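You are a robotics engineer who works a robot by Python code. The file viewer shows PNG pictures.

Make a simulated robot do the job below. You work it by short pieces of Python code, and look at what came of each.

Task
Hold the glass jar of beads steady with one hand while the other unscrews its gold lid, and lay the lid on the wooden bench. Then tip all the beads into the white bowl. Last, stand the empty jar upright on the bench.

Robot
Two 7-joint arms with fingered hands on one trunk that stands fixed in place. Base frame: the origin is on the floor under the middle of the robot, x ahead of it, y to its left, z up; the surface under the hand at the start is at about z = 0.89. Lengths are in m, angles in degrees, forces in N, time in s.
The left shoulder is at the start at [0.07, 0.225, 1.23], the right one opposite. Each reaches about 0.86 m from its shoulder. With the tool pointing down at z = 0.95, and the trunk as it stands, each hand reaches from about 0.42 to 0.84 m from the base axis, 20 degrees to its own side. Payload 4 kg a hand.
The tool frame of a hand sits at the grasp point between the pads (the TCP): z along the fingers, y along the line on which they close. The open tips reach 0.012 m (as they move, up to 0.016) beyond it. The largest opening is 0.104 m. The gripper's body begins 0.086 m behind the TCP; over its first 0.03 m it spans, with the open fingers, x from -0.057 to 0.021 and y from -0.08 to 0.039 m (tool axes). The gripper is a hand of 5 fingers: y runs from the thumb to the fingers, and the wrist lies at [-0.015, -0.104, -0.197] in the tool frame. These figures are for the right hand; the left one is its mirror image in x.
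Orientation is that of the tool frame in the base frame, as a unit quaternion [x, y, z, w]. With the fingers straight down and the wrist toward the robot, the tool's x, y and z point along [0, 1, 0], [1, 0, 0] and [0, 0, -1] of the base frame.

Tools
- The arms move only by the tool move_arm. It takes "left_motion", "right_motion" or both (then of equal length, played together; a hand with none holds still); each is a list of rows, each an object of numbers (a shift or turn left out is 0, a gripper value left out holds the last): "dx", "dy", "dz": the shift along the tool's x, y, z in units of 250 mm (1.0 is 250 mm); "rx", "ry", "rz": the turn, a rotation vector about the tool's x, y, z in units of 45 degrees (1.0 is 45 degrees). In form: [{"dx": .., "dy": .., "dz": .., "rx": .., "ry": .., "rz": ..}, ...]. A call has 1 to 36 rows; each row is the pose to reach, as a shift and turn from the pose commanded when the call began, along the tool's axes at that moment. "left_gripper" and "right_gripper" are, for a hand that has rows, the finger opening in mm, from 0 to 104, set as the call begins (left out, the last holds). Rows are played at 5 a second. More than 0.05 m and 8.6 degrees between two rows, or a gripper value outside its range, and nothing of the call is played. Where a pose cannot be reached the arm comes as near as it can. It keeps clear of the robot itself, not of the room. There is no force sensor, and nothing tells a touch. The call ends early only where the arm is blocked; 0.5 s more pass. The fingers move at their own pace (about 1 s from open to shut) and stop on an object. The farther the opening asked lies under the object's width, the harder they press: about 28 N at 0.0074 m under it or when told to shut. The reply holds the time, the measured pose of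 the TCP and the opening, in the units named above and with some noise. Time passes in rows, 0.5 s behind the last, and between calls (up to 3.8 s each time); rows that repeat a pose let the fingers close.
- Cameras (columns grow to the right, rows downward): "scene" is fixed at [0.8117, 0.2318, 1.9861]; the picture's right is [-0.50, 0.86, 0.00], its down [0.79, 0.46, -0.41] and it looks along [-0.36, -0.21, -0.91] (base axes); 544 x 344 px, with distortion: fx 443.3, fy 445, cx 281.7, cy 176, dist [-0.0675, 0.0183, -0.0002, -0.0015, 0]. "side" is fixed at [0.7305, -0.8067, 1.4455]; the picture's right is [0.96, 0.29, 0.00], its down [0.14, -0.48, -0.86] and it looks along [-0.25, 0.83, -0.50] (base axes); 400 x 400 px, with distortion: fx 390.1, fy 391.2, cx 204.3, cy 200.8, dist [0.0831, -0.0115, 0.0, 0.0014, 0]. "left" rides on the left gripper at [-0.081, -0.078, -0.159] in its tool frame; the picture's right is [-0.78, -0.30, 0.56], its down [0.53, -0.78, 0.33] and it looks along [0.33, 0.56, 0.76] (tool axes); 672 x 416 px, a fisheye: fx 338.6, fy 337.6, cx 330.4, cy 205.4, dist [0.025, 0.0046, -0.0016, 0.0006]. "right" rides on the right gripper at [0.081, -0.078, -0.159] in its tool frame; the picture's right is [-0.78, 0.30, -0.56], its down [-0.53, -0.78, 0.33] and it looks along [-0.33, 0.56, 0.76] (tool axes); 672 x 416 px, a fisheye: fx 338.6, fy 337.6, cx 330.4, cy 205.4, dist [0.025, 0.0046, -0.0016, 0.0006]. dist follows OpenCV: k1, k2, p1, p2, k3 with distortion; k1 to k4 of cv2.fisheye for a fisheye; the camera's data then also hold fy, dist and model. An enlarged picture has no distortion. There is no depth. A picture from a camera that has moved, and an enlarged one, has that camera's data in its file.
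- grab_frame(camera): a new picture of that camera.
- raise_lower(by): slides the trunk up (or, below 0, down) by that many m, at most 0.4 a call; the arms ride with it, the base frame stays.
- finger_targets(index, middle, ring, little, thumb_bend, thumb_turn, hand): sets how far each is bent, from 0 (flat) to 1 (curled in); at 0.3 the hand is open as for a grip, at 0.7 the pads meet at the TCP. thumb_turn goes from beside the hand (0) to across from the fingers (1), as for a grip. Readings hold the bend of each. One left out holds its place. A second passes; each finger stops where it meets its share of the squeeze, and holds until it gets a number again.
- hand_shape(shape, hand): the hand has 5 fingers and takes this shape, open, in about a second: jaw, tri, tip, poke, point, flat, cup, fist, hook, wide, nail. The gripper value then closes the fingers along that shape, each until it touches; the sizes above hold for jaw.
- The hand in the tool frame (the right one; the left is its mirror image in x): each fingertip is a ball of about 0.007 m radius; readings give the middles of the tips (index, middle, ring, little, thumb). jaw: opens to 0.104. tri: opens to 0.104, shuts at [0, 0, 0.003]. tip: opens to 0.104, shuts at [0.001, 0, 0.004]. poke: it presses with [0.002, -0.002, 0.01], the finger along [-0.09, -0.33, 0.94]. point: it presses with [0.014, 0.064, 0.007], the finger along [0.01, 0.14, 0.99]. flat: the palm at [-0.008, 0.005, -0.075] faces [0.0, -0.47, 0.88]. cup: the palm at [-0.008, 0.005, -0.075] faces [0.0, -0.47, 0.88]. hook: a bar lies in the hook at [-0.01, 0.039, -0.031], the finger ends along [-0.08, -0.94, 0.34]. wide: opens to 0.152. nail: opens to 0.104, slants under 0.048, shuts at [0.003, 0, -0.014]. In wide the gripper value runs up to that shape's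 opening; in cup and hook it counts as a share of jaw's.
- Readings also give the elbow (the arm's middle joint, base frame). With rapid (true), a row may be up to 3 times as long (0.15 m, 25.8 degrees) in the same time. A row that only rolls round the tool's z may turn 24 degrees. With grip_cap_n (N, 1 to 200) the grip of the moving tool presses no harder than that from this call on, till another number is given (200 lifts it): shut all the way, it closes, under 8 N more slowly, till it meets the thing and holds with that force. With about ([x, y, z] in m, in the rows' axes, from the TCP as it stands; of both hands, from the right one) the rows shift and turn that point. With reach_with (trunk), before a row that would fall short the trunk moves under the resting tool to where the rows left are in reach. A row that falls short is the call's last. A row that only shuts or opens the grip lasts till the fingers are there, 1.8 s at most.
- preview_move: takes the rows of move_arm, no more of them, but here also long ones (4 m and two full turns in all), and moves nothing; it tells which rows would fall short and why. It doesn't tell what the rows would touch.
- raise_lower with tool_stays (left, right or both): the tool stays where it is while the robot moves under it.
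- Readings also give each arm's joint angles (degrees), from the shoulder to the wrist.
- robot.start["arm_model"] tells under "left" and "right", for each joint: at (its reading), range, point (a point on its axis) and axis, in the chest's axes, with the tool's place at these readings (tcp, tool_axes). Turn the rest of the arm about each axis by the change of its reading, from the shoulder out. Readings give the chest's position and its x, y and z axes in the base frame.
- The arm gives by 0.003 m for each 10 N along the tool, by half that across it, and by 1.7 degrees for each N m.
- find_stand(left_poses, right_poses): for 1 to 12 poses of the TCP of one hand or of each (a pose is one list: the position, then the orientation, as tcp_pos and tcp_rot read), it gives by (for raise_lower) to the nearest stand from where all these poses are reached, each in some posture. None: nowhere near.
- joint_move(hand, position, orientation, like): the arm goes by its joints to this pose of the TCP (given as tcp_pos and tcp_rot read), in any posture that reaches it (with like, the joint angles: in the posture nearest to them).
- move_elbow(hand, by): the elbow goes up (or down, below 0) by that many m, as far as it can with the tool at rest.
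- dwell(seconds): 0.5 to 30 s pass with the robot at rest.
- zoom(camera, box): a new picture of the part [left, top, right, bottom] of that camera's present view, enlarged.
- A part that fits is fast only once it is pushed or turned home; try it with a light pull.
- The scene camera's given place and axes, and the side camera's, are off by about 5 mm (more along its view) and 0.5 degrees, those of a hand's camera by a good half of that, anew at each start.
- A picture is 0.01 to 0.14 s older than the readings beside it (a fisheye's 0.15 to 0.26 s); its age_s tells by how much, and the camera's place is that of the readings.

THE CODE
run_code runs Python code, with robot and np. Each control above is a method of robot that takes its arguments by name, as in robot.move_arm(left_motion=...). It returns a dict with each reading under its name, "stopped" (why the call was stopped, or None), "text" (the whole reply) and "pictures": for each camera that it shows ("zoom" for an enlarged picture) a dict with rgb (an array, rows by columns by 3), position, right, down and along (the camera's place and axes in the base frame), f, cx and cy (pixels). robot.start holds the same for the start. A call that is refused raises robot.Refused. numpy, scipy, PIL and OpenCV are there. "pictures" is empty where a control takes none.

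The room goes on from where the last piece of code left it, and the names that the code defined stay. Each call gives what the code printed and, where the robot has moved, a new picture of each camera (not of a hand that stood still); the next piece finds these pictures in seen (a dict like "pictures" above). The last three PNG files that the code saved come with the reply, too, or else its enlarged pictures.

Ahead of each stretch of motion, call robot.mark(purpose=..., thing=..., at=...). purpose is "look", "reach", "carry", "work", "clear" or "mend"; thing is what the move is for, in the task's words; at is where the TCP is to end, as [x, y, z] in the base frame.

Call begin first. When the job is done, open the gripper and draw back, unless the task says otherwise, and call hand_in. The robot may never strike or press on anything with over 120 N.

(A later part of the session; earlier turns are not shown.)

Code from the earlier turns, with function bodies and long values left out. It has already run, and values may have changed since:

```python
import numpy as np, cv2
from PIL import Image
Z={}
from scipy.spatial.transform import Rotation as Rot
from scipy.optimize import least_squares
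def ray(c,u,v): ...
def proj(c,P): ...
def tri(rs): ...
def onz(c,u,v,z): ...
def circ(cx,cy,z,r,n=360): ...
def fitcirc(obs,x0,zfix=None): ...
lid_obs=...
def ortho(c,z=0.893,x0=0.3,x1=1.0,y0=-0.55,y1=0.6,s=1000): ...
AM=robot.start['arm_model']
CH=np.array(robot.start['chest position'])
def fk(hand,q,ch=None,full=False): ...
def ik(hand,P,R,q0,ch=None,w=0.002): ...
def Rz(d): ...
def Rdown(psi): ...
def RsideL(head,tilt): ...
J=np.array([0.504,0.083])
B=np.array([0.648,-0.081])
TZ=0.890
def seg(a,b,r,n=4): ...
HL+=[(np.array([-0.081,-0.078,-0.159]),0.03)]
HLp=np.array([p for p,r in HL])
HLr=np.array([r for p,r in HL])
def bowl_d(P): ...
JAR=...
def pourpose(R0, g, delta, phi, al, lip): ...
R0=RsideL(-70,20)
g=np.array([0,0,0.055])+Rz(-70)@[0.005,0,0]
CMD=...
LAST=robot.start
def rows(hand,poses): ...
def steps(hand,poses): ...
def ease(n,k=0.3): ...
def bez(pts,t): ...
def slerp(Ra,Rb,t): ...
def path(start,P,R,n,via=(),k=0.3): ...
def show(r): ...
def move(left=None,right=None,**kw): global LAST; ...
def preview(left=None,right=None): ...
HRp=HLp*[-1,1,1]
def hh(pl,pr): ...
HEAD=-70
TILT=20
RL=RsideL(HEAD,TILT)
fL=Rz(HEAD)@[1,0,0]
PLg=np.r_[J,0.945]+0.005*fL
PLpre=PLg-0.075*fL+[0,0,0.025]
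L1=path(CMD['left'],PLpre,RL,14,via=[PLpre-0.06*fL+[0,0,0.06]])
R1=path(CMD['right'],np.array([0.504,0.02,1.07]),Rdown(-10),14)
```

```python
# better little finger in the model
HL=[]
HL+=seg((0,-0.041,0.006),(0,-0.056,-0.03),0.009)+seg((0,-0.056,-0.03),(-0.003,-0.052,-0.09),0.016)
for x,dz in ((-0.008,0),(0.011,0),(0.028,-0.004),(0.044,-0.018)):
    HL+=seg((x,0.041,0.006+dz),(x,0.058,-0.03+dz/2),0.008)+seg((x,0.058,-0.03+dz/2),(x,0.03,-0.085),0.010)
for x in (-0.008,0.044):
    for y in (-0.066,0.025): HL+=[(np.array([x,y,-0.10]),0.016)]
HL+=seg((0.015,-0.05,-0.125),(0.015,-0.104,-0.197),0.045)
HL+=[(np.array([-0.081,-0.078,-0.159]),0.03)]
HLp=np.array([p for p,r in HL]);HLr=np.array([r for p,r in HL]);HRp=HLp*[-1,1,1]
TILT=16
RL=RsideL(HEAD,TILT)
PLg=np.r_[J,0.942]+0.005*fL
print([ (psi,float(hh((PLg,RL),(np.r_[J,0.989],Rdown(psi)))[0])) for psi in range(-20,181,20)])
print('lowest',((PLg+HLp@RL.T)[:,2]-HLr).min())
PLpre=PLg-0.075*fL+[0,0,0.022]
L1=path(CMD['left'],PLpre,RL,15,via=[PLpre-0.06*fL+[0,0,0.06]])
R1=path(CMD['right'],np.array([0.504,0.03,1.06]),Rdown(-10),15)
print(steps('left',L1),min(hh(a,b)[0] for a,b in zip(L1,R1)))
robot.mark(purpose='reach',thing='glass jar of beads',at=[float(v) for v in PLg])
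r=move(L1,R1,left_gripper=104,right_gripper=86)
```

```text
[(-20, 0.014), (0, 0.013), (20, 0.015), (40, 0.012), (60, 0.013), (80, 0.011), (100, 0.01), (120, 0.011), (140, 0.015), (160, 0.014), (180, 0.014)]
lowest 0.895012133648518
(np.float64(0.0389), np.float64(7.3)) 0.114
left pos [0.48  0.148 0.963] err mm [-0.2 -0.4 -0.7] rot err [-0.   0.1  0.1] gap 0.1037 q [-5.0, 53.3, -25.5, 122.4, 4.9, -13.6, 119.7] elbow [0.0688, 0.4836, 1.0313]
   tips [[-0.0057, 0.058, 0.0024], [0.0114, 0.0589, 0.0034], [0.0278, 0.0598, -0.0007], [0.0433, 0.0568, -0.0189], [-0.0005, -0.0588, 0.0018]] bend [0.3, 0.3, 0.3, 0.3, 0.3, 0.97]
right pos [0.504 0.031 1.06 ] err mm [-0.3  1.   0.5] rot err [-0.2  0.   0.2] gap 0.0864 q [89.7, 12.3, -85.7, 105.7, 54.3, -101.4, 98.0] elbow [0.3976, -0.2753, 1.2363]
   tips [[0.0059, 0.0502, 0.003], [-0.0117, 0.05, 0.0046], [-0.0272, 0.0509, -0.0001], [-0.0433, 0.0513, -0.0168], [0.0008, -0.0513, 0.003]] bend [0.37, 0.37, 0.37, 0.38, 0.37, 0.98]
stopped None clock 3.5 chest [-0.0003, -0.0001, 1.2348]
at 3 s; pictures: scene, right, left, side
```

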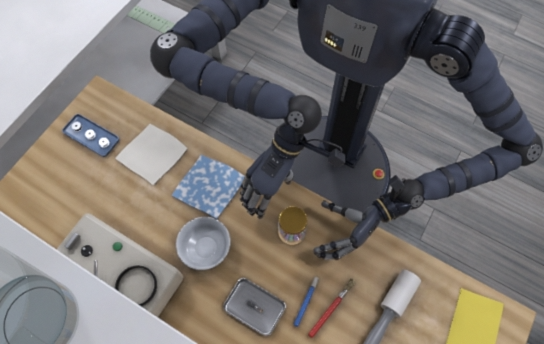

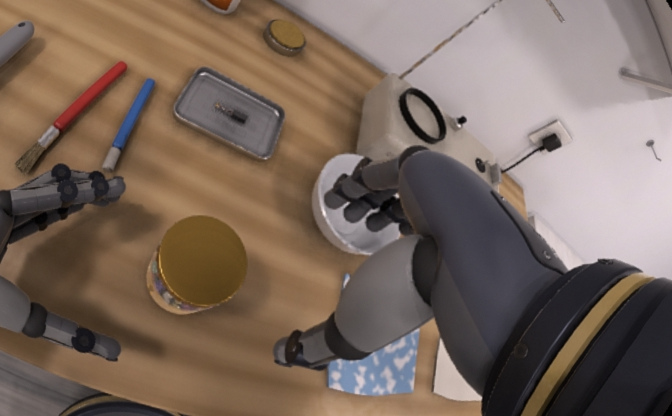

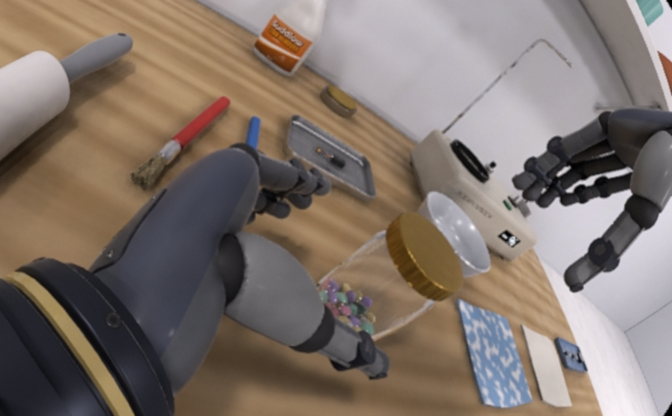

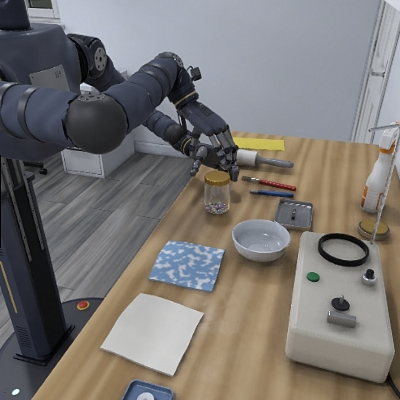

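```python
Z['l2']=robot.zoom(camera='left',box=[300,185,480,365])['pictures']['zoom']
Z['r2']=robot.zoom(camera='right',box=[135,200,260,325])['pictures']['zoom']
def over(c,circs,s=1):
    im=cv2.resize(c['rgb'],None,fx=s,fy=s,interpolation=cv2.INTER_CUBIC).copy()
    for cc in circs:
        uv=(proj(c,circ(*cc))+0.5)*s-0.5
        cv2.polylines(im,[np.round(uv*16).astype(np.int32)],True,(255,0,0),1,cv2.LINE_AA,4)
    return im
cs=[(J[0],J[1],0.988,0.0327),(J[0],J[1],0.974,0.0332),(J[0],J[1],0.896,0.034)]
Image.fromarray(over(Z['l2'],cs)).save('a.png');Image.fromarray(over(Z['r2'],cs)).save('b.png')
```

```text
at 3 s; pictures: a.png, b.png
```

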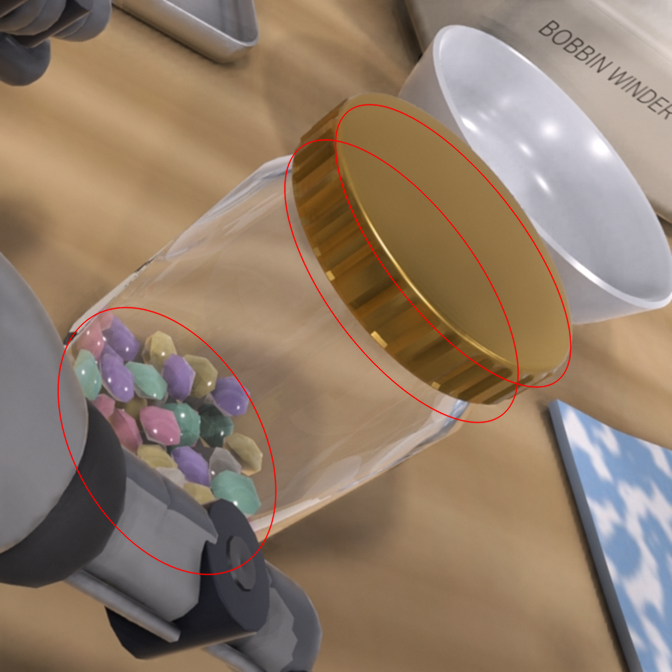

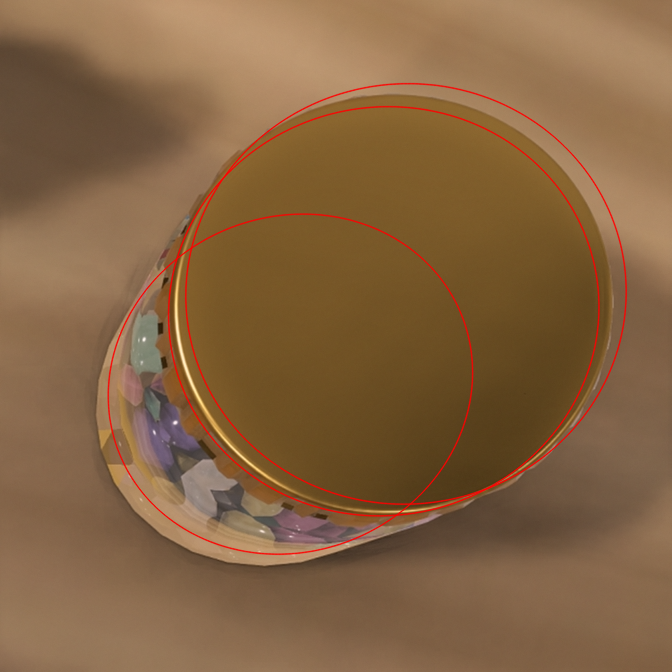

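```python
lid_obs['l2']=[(334,125),(352,190),(400,272),(470,345),(540,373),(570,320),(540,235),(470,145),(400,98),(360,94)]
lid_obs['r2']=[(177,310),(200,400),(280,485),(400,512),(520,470),(595,370),(609,290),(560,165),(400,95),(260,140)]
for k in ['l2','r2']:
    for z in (0.986,0.988,0.990): print(k,z,np.round(fitcirc({k:lid_obs[k]},[0.5,0.08,0.99,0.03],z)[0],4))
x,res=fitcirc(lid_obs,[0.5,0.08,0.99,0.03]);print(np.round(x,4),res)
x,res=fitcirc({k:lid_obs[k] for k in ['l2','r2']},[0.5,0.08,0.99,0.03]);print(np.round(x,4),res)
# check the hand cameras on the fingertips
def tips(r,h):
    return np.array(r[h+'_tcp_pos'])+np.array(r[h+'_fingertips'])@Rot.from_quat(r[h+'_tcp_rot']).as_matrix().T
def overtips(c,r,s=1,hands=('left','right')):
    im=cv2.resize(c['rgb'],None,fx=s,fy=s,interpolation=cv2.INTER_CUBIC).copy()
    for h in hands:
        T=tips(r,h);uv=(proj(c,T)+0.5)*s-0.5
        for p,t in zip(uv,T):
            if (t-c['position'])@c['along']<=0.02: continue
            rad=0.007*c['f']*s/np.linalg.norm(t-c['position'])
            cv2.circle(im,tuple(np.round(p*16).astype(int).tolist()),int(rad*16),(0,255,0),1,cv2.LINE_AA,4)
    return im
Image.fromarray(overtips(seen['left'],LAST,2)).save('a.png');Image.fromarray(overtips(seen['right'],LAST,2)).save('b.png')
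```

```text
l2 0.986 [0.512 0.077 0.99  0.034]
l2 0.988 [0.509 0.081 0.956 0.034]
l2 0.99 [0.506 0.084 0.998 0.033]
r2 0.986 [0.502 0.084 0.981 0.032]
r2 0.988 [0.502 0.084 0.99  0.032]
r2 0.99 [0.501 0.085 0.99  0.032]
[0.504 0.084 0.99  0.033] [ 3.6 -2.1 -4.   1.5  0.1  0.5 -1.   2.3 -0.8  0.6  1.1 -1.6  1.7 -0.3 -0.9 -0.9 -1.6 -1.1  1.6  3.3  2.3  1.5  1.   1.7  2.2  1.5  0.  -2.2 -3.  -3.4 -2.6
 -0.8]
[0.502 0.086 0.992 0.032] [ 1.9  0.5  0.3  0.3 -1.  -1.7  0.2  1.7  1.2  1.  -1.4 -0.6  0.6  1.1  1.   0.1 -0.3 -0.9 -2.1 -2.1]
at 3 s; pictures: a.png, b.png
```

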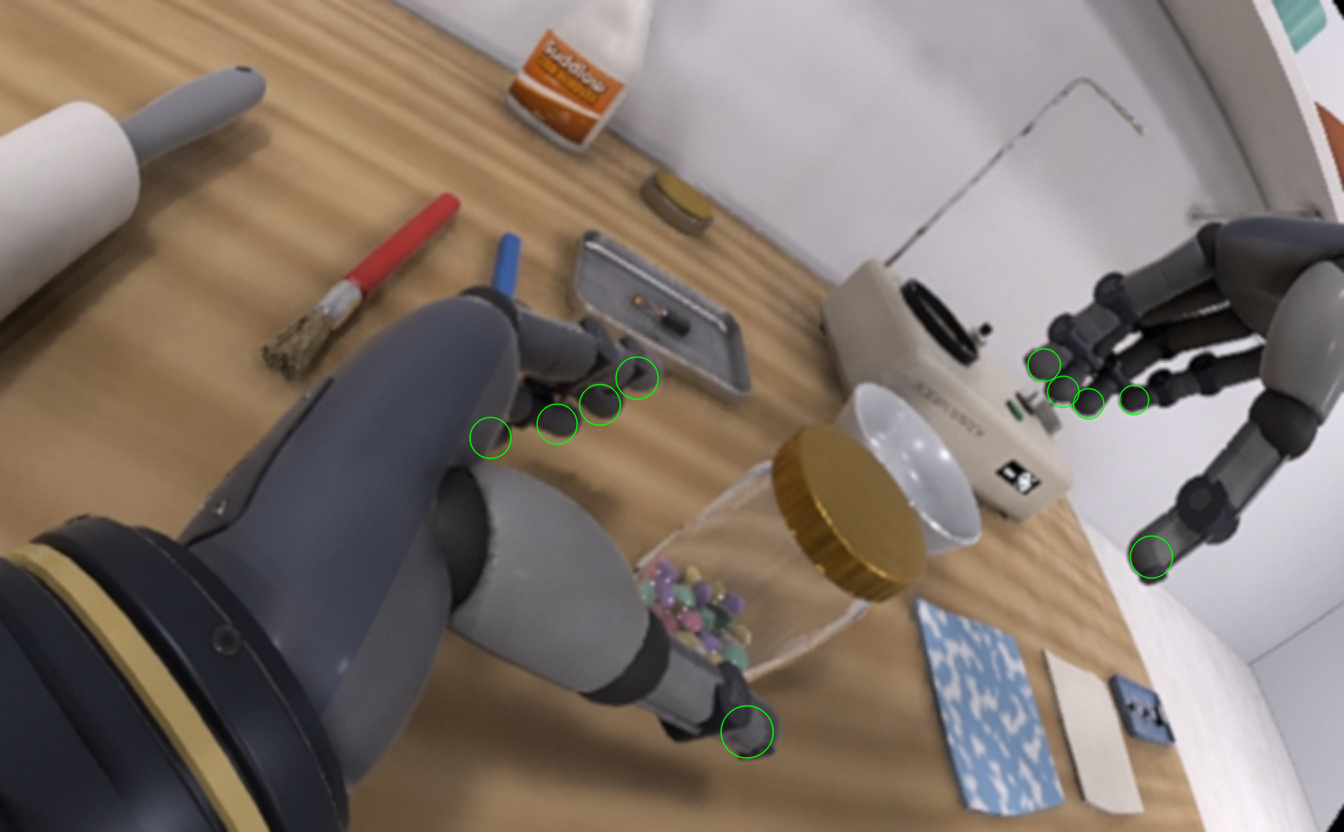

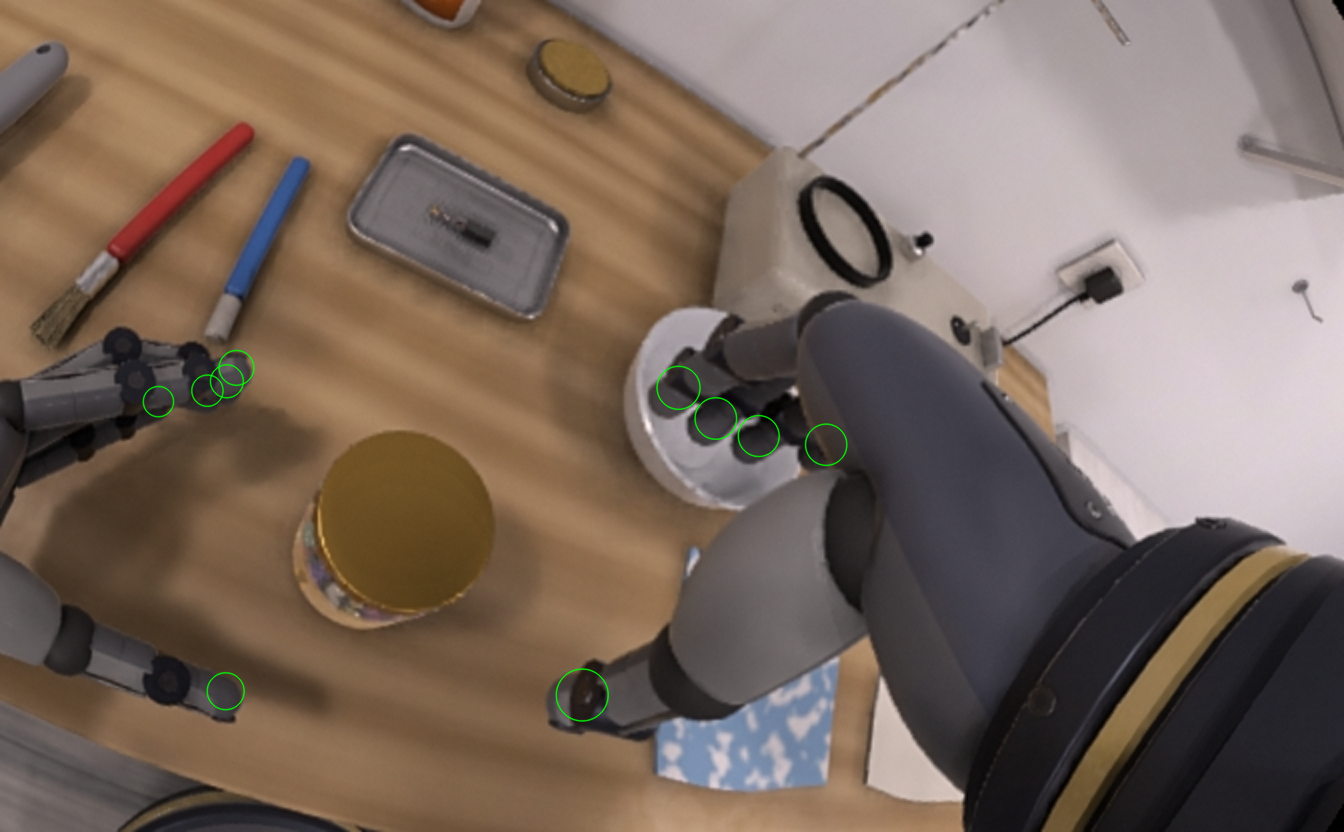

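```python
J=np.array([0.5045,0.083])
PLg=np.r_[J,0.942]+0.005*fL
def lidpose(psi,z,c=None):
    c=J if c is None else c
    R=Rdown(psi);return np.r_[c,z]+0.003*R[:,0],R
PSI0=-20
L2=path(CMD['left'],PLg,RL,7)
P,R=lidpose(PSI0,1.018)
R2=path(CMD['right'],P,R,7,via=[P+[0,0,0.02]])
print(min(hh(a,b)[0] for a,b in zip(L2,R2)))
preview(right=R2+[lidpose(PSI0,0.9855)]+[lidpose(p,0.9855) for p in range(-10,191,10)])
```

```text
0.037
R steps (np.float64(0.0325), np.float64(10.0))
right hand would fall short: row 27, 28, 29 (row 27: the arm would meet the robot's body; short by 0.0 m and 89.0 degrees; another posture of the arm reaches the last pose; with reach_with the robot looks for a place from which the rows are in reach)
right fingertips at the last pose, as now bent (base frame): [[0.457, 0.066, 0.982], [0.454, 0.083, 0.982], [0.45, 0.098, 0.986], [0.448, 0.114, 1.002], [0.556, 0.089, 0.983]]
at 3 s; pictures: scene, side
```

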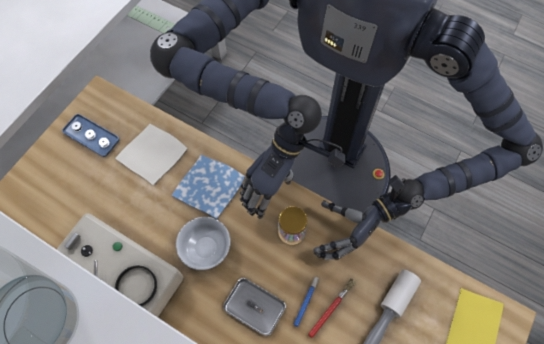

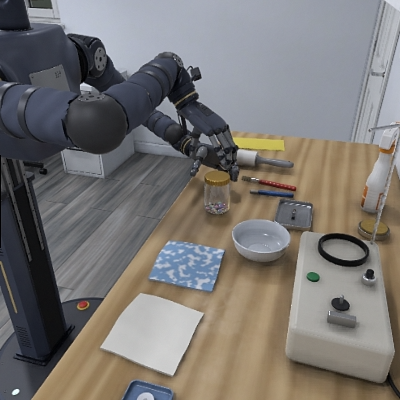

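```python
robot.mark(purpose='reach',thing='glass jar of beads',at=[float(v) for v in PLg])
r=move(L2,R2)
P,R=lidpose(PSI0,0.9855)
R3=path(CMD['right'],P,R,5)
robot.mark(purpose='reach',thing='gold lid',at=[float(v) for v in P])
r=move([CMD['left']]*5,R3,left_gripper=0)
z1=robot.zoom(camera='side',box=[170,140,260,230])['pictures']['zoom']
z2=robot.zoom(camera='left',box=[260,100,500,400])['pictures']['zoom']
z3=robot.zoom(camera='right',box=[190,130,430,400])['pictures']['zoom']
```

```text
left pos [0.505 0.079 0.942] err mm [-1.2  1.   0.3] rot err [-0.   0.1  0.1] gap 0.1037 q [4.7, 40.0, -35.5, 116.2, 0.3, -20.0, 115.6] elbow [0.1063, 0.4295, 0.9786]
   tips [[-0.0057, 0.058, 0.0024], [0.0114, 0.0589, 0.0034], [0.0278, 0.0598, -0.0007], [0.0433, 0.0568, -0.0189], [-0.0005, -0.0588, 0.0018]] bend [0.3, 0.3, 0.3, 0.3, 0.3, 0.97]
right pos [0.507 0.089 1.02 ] err mm [1.4 3.1 1.7] rot err [ 0.  -0.3 -0. ] gap 0.0864 q [88.4, -0.5, -92.0, 92.6, 53.7, -102.1, 110.0] elbow [0.4013, -0.2017, 1.2263]
   tips [[0.0059, 0.0502, 0.003], [-0.0117, 0.05, 0.0046], [-0.0272, 0.0509, -0.0001], [-0.0433, 0.0513, -0.0168], [0.0008, -0.0513, 0.003]] bend [0.37, 0.37, 0.37, 0.38, 0.37, 0.98]
stopped None clock 5.2 chest [0.0013, -0.0002, 1.2376]
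left pos [0.505 0.079 0.942] err mm [-1.1  1.1  0.3] rot err [0.1 0.2 0.1] gap 0.0635 q [4.6, 40.0, -35.5, 116.2, 0.3, -20.0, 115.6] elbow [0.1063, 0.4295, 0.9786]
   tips [[-0.0058, 0.0374, 0.0039], [0.0114, 0.0387, 0.0039], [0.0276, 0.0396, 0.0003], [0.0419, 0.0363, -0.0113], [-0.0004, -0.0389, 0.0029]] bend [0.46, 0.45, 0.45, 0.5, 0.46, 0.99]
right pos [0.505 0.086 0.986] err mm [-0.2  0.2  0.8] rot err [ 0.1 -0.1 -0. ] gap 0.0864 q [85.2, -0.7, -94.5, 91.9, 50.6, -100.1, 111.1] elbow [0.3965, -0.2016, 1.2086]
   tips [[0.0059, 0.0502, 0.003], [-0.0117, 0.05, 0.0046], [-0.0272, 0.0509, -0.0001], [-0.0433, 0.0513, -0.0168], [0.0008, -0.0513, 0.003]] bend [0.37, 0.37, 0.37, 0.38, 0.37, 0.98]
stopped None clock 6.7 chest [0.0016, -0.0004, 1.2376]
at 7 s; pictures: scene, right, left, side, 020_zoom.png, 021_zoom.png, 022_zoom.png
```

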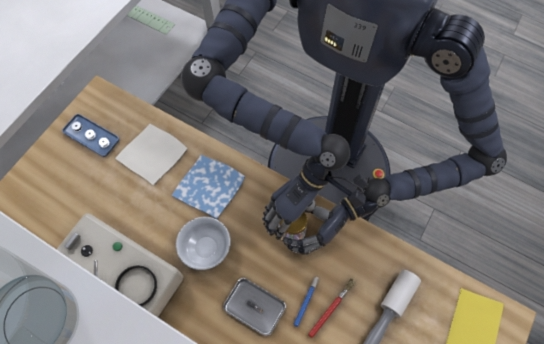

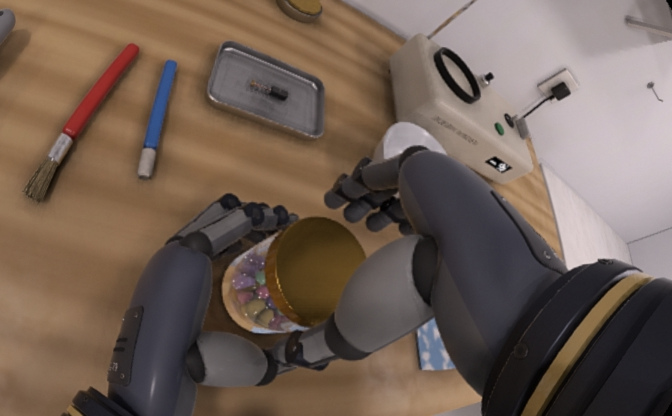

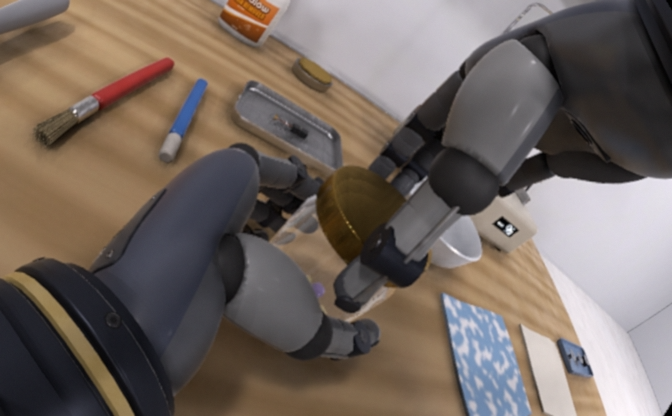

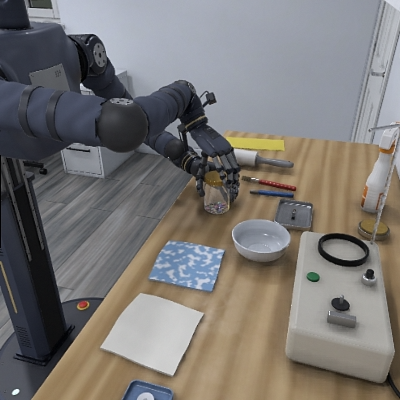

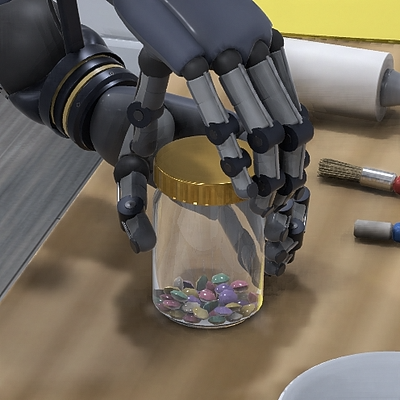

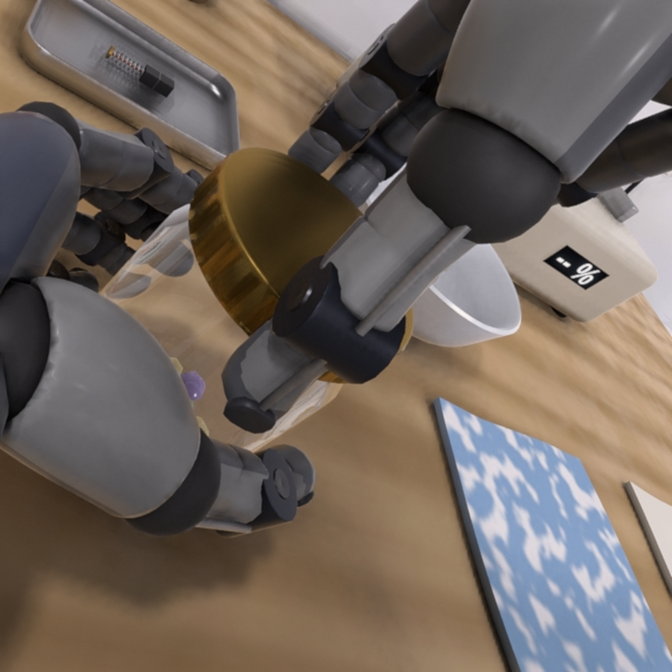

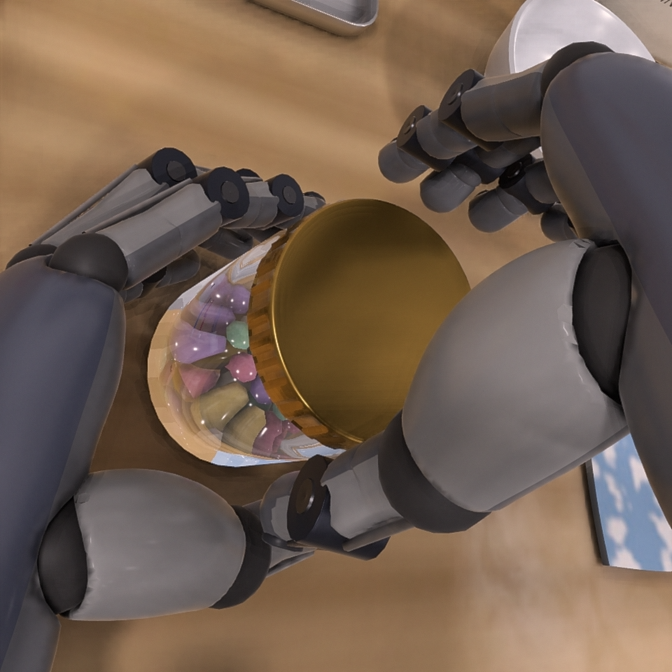

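```python
zs=robot.zoom(camera='side',box=[180,160,250,230])['pictures']['zoom']
cs=[(0.5012,0.0834,0.988,0.0327),(0.5012,0.0834,0.974,0.0327)]
a=over(Z['side_jar'],cs,2);b=over(dict(zs,rgb=overtips(zs,LAST)),cs,2)
Image.fromarray(np.hstack([a,b])).save('a.png')
Z['r3']=z3;Z['l3']=z2
print(np.round(fitcirc({'r3':[(272,300),(290,235),(360,199),(430,222),(468,280),(285,370),(320,418),(355,440)]},[0.5,0.08,0.99,0.03],0.989)[0]*1000,1))
print(tips(LAST,'left'));print(tips(LAST,'right'))
```

```text
[503.7  86.8 990.   32. ]
[[0.542 0.087 0.947]
 [0.542 0.092 0.93 ]
 [0.54  0.1   0.916]
 [0.531 0.113 0.905]
 [0.47  0.063 0.942]]
[[0.554 0.074 0.983]
 [0.548 0.058 0.982]
 [0.544 0.043 0.986]
 [0.539 0.028 1.003]
 [0.457 0.104 0.983]]
at 7 s; pictures: a.png
```

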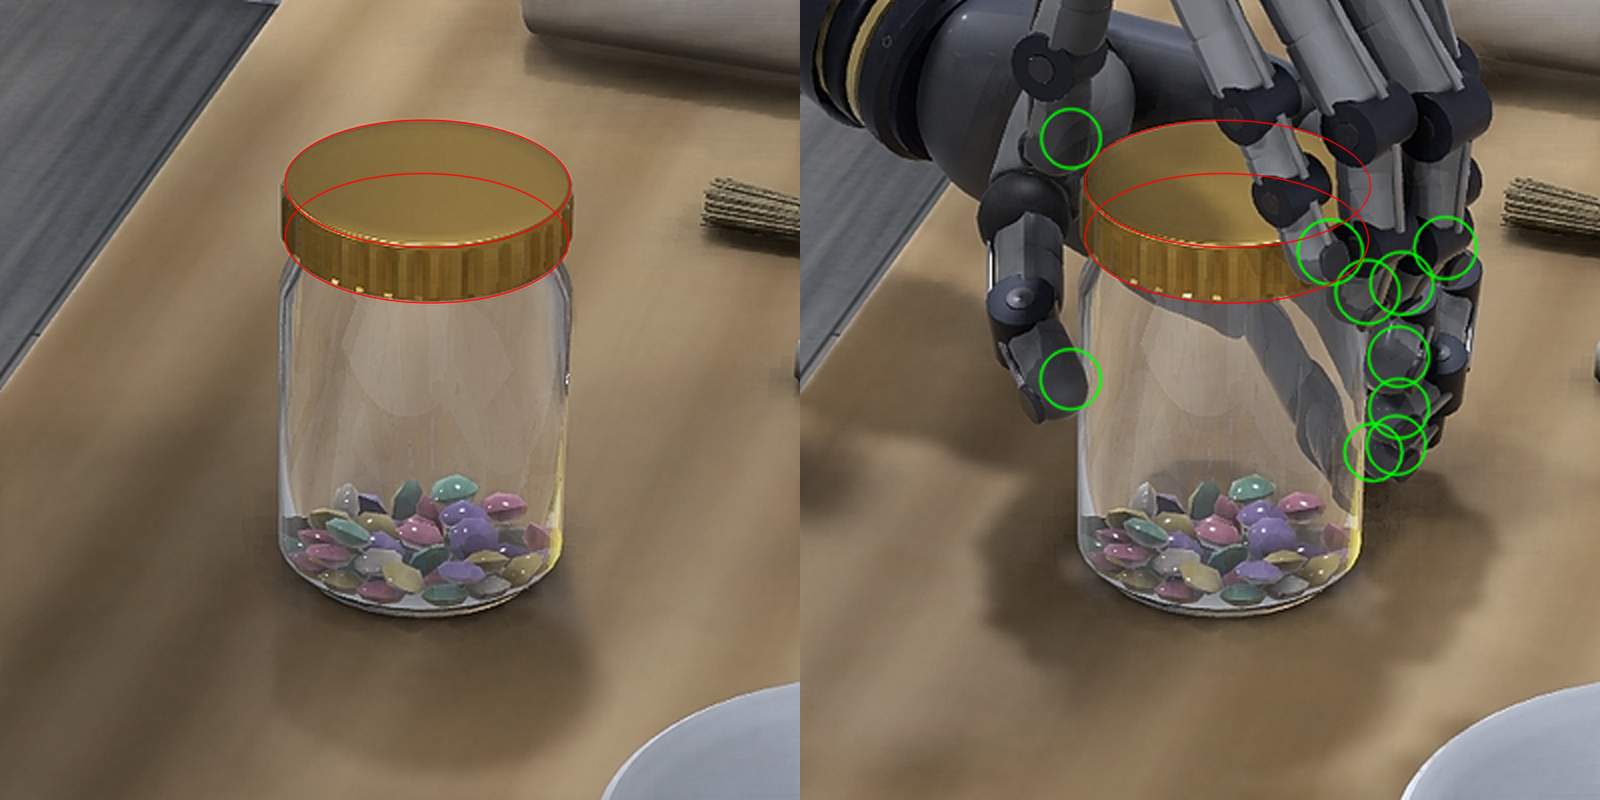

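```python
J=np.array([0.504,0.084])
robot.mark(purpose='work',thing='gold lid',at=[float(v) for v in lidpose(150,0.987)[0]])
r=move(right=[lidpose(PSI0,0.9852)]*3,right_gripper=0)
print(tips(r,'right'))
if 0.056<r['right_finger_gap']<0.07:
    T=[lidpose(PSI0+170*t,0.9852+0.0015*t) for t in ease(25,0.16)]
    print(steps('right',T))
    r=move(right=T)
    print(tips(r,'right'))
    zs1=robot.zoom(camera='side',box=[180,160,250,230])['pictures']['zoom']
    Image.fromarray(np.hstack([over(zs,cs,2),over(zs1,cs,2)])).save('a.png')
```

```text
left pos [0.505 0.079 0.943] err mm [-1.3  0.6  0.7] rot err [ 0.  -0.1  0.1] gap 0.054 q [4.6, 39.9, -35.4, 116.2, 0.1, -19.9, 115.5] elbow [0.1063, 0.4295, 0.9786]
   tips [[-0.006, 0.0371, 0.0043], [0.0115, 0.0367, 0.0036], [0.0288, 0.0385, -0.0005], [0.0427, 0.0339, -0.0113], [-0.0002, -0.0347, 0.0029]] bend [0.47, 0.47, 0.46, 0.51, 0.55, 0.99]
right pos [0.505 0.086 0.986] err mm [-0.  -0.8  0.5] rot err [ 0.  -0.3 -0. ] gap 0.0629 q [85.1, -0.8, -94.5, 92.0, 50.6, -100.2, 111.3] elbow [0.3965, -0.2016, 1.2086]
   tips [[0.006, 0.0391, 0.0041], [-0.0108, 0.0382, 0.004], [-0.0279, 0.0363, 0.0003], [-0.0421, 0.0334, -0.0118], [-0.0006, -0.0386, 0.0028]] bend [0.45, 0.46, 0.48, 0.51, 0.46, 0.99]
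stopped None clock 7.8 chest [0.0014, -0.0004, 1.2377]
[[0.544 0.078 0.982]
 [0.537 0.063 0.982]
 [0.53  0.047 0.985]
 [0.522 0.035 0.998]
 [0.469 0.099 0.983]]
(np.float64(0.0004), np.float64(8.1))
left pos [0.505 0.075 0.942] err mm [-1.5 -3.6  0.3] rot err [ 0.4 -0.2  0.2] gap 0.0495 q [4.6, 39.3, -35.5, 116.8, 0.0, -21.0, 114.7] elbow [0.1092, 0.4211, 0.9772]
   tips [[-0.0059, 0.0319, 0.0041], [0.0107, 0.0352, 0.0045], [0.0268, 0.0376, 0.0003], [0.0425, 0.0361, -0.0115], [0.0009, -0.036, 0.0031]] bend [0.51, 0.48, 0.47, 0.49, 0.55, 1.0]
right pos [0.504 0.086 0.987] err mm [1.1 5.1 0.3] rot err [0.3 0.  0.1] gap 0.0515 q [82.0, -3.0, -84.6, 49.6, 117.0, -93.8, -96.9] elbow [0.3941, -0.1877, 1.1917]
   tips [[0.006, 0.0391, 0.0041], [-0.0116, 0.0383, 0.0028], [-0.0271, 0.0292, 0.0001], [-0.0421, 0.0334, -0.0118], [-0.0015, -0.0343, 0.0034]] bend [0.45, 0.46, 0.53, 0.52, 0.55, 1.0]
stopped None clock 13.3 chest [0.0009, -0.0005, 1.2366]
[[0.467 0.101 0.983]
 [0.476 0.116 0.984]
 [0.492 0.125 0.987]
 [0.496 0.14  0.999]
 [0.534 0.071 0.984]]
at 13 s; pictures: scene, right, left, side, a.png
```

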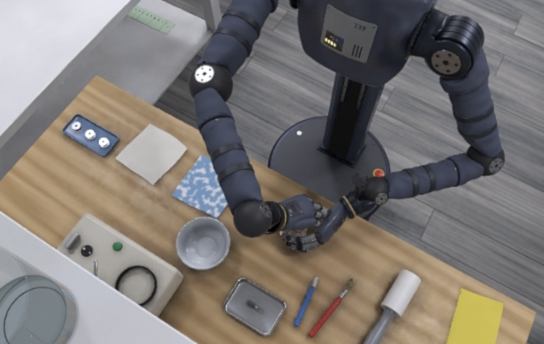

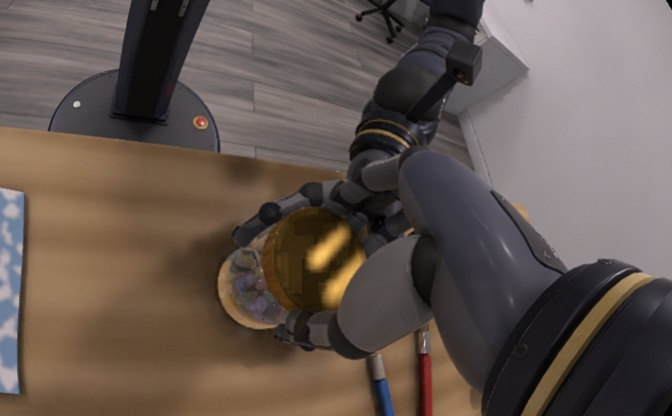

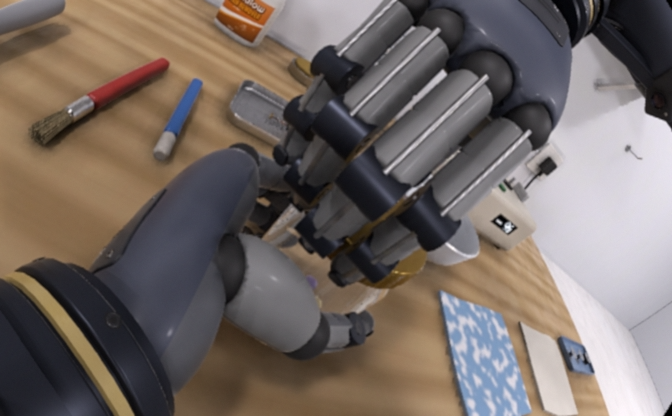

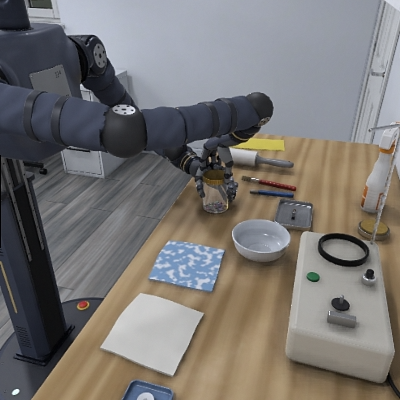

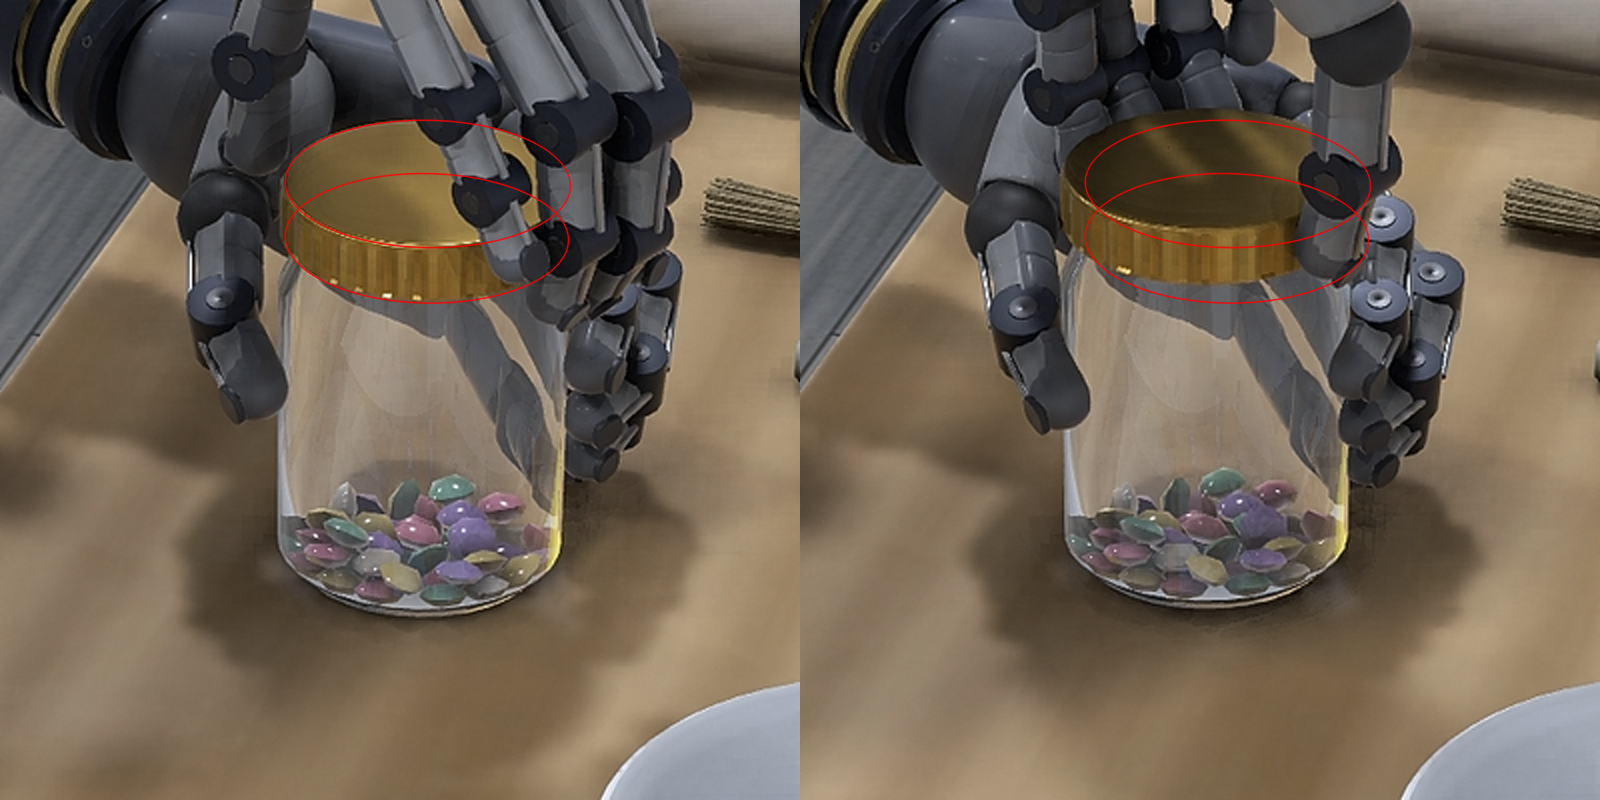

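```python
rr=robot.zoom(camera='side',box=[184,165,248,229]);print(rr.keys());print(rr['text'])
za=rr['pictures']['zoom']
zb=robot.zoom(camera='right',box=[200,170,400,370])['pictures']['zoom']
zc=robot.zoom(camera='left',box=[260,170,460,370])['pictures']['zoom']
Image.fromarray(cv2.resize(za['rgb'],None,fx=2,fy=2,interpolation=cv2.INTER_CUBIC)).save('a.png')
Image.fromarray(zb['rgb']).save('b.png');Image.fromarray(zc['rgb']).save('c.png')
for c in (zb,zc,seen['right'],seen['left'],z2): print(np.round(c['position']*1000,1))
```

```text
dict_keys(['stopped', 'text', '6.26 times; it has an f, cx and cy of its own', 'pictures'])
6.26 times; it has an f, cx and cy of its own
[ 528.8  -24.4 1144.2]
[ 385.7  168.1 1064.3]
[ 528.8  -24.4 1144.2]
[ 385.7  168.1 1064.3]
[ 388.1  174.  1063.4]
at 13 s; pictures: a.png, b.png, c.png
```

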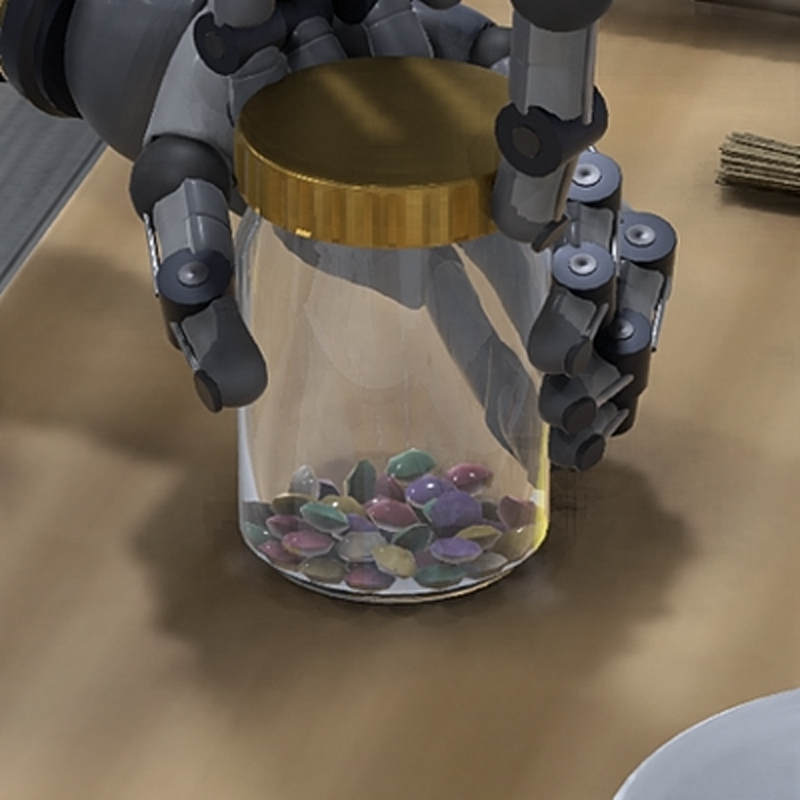

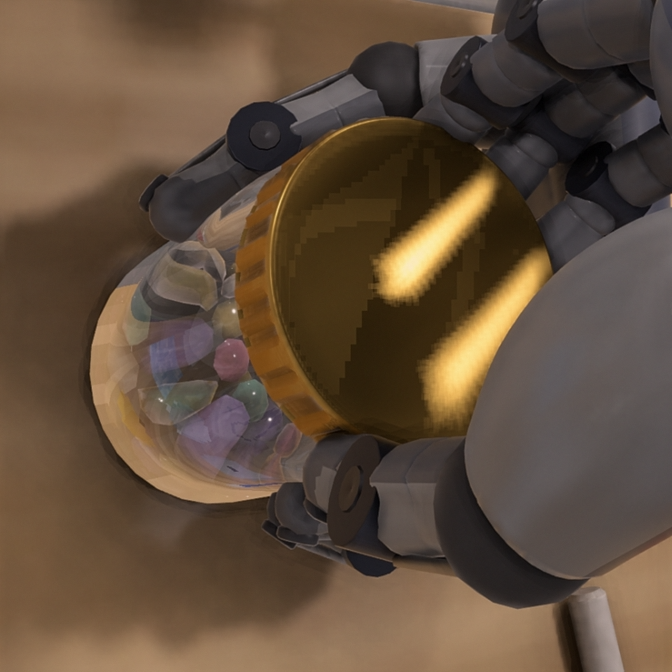

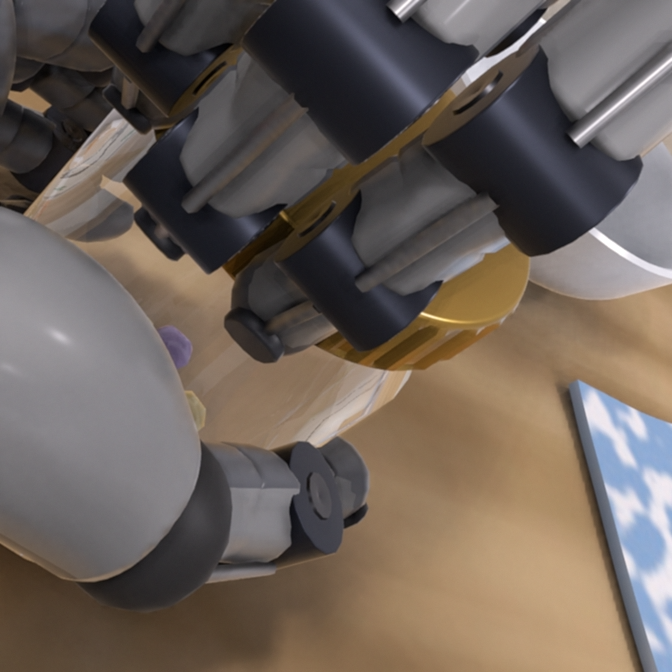

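```python
J=np.array([0.502,0.089])
robot.mark(purpose='work',thing='gold lid',at=[float(v) for v in lidpose(-20,0.987)[0]])
r=move(right=[lidpose(150,0.987)],right_gripper=86)
print(tips(r,'left'))
Z['s4']=robot.zoom(camera='side',box=[180,160,250,230])['pictures']['zoom']
Z['r4']=robot.zoom(camera='right',box=[200,170,400,370])['pictures']['zoom']
Image.fromarray(np.hstack([over(zs1,cs,2),over(Z['s4'],cs,2)])).save('a.png')
Image.fromarray(over(Z['r4'],[(J[0],J[1],0.9905,0.0325)])).save('b.png')
```

```text
left pos [0.505 0.077 0.944] err mm [-0.8 -1.3  1.5] rot err [0.3 0.  0.1] gap 0.0495 q [4.6, 39.8, -35.4, 116.7, 0.5, -20.5, 115.0] elbow [0.1082, 0.4265, 0.9775]
   tips [[-0.0061, 0.0329, 0.0041], [0.0105, 0.0353, 0.0037], [0.028, 0.038, 0.0001], [0.0429, 0.0349, -0.0124], [-0.0023, -0.0345, 0.0017]] bend [0.5, 0.48, 0.47, 0.5, 0.55, 0.99]
right pos [0.5   0.087 0.987] err mm [-0.   0.9 -0.3] rot err [-0.2 -0.1  0. ] gap 0.0732 q [82.0, -3.2, -84.5, 49.9, 116.8, -94.0, -96.2] elbow [0.3944, -0.1872, 1.1899]
   tips [[0.0051, 0.0474, 0.004], [-0.0117, 0.046, 0.0035], [-0.0262, 0.0378, 0.0017], [-0.0433, 0.0412, -0.0123], [-0.0007, -0.0417, 0.0033]] bend [0.39, 0.41, 0.46, 0.46, 0.44, 1.0]
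stopped None clock 14.1 chest [0.0007, -0.0003, 1.2361]
[[0.538 0.083 0.948]
 [0.539 0.089 0.932]
 [0.538 0.097 0.917]
 [0.53  0.112 0.906]
 [0.474 0.063 0.945]]
at 14 s; pictures: scene, right, left, side, a.png, b.png
```

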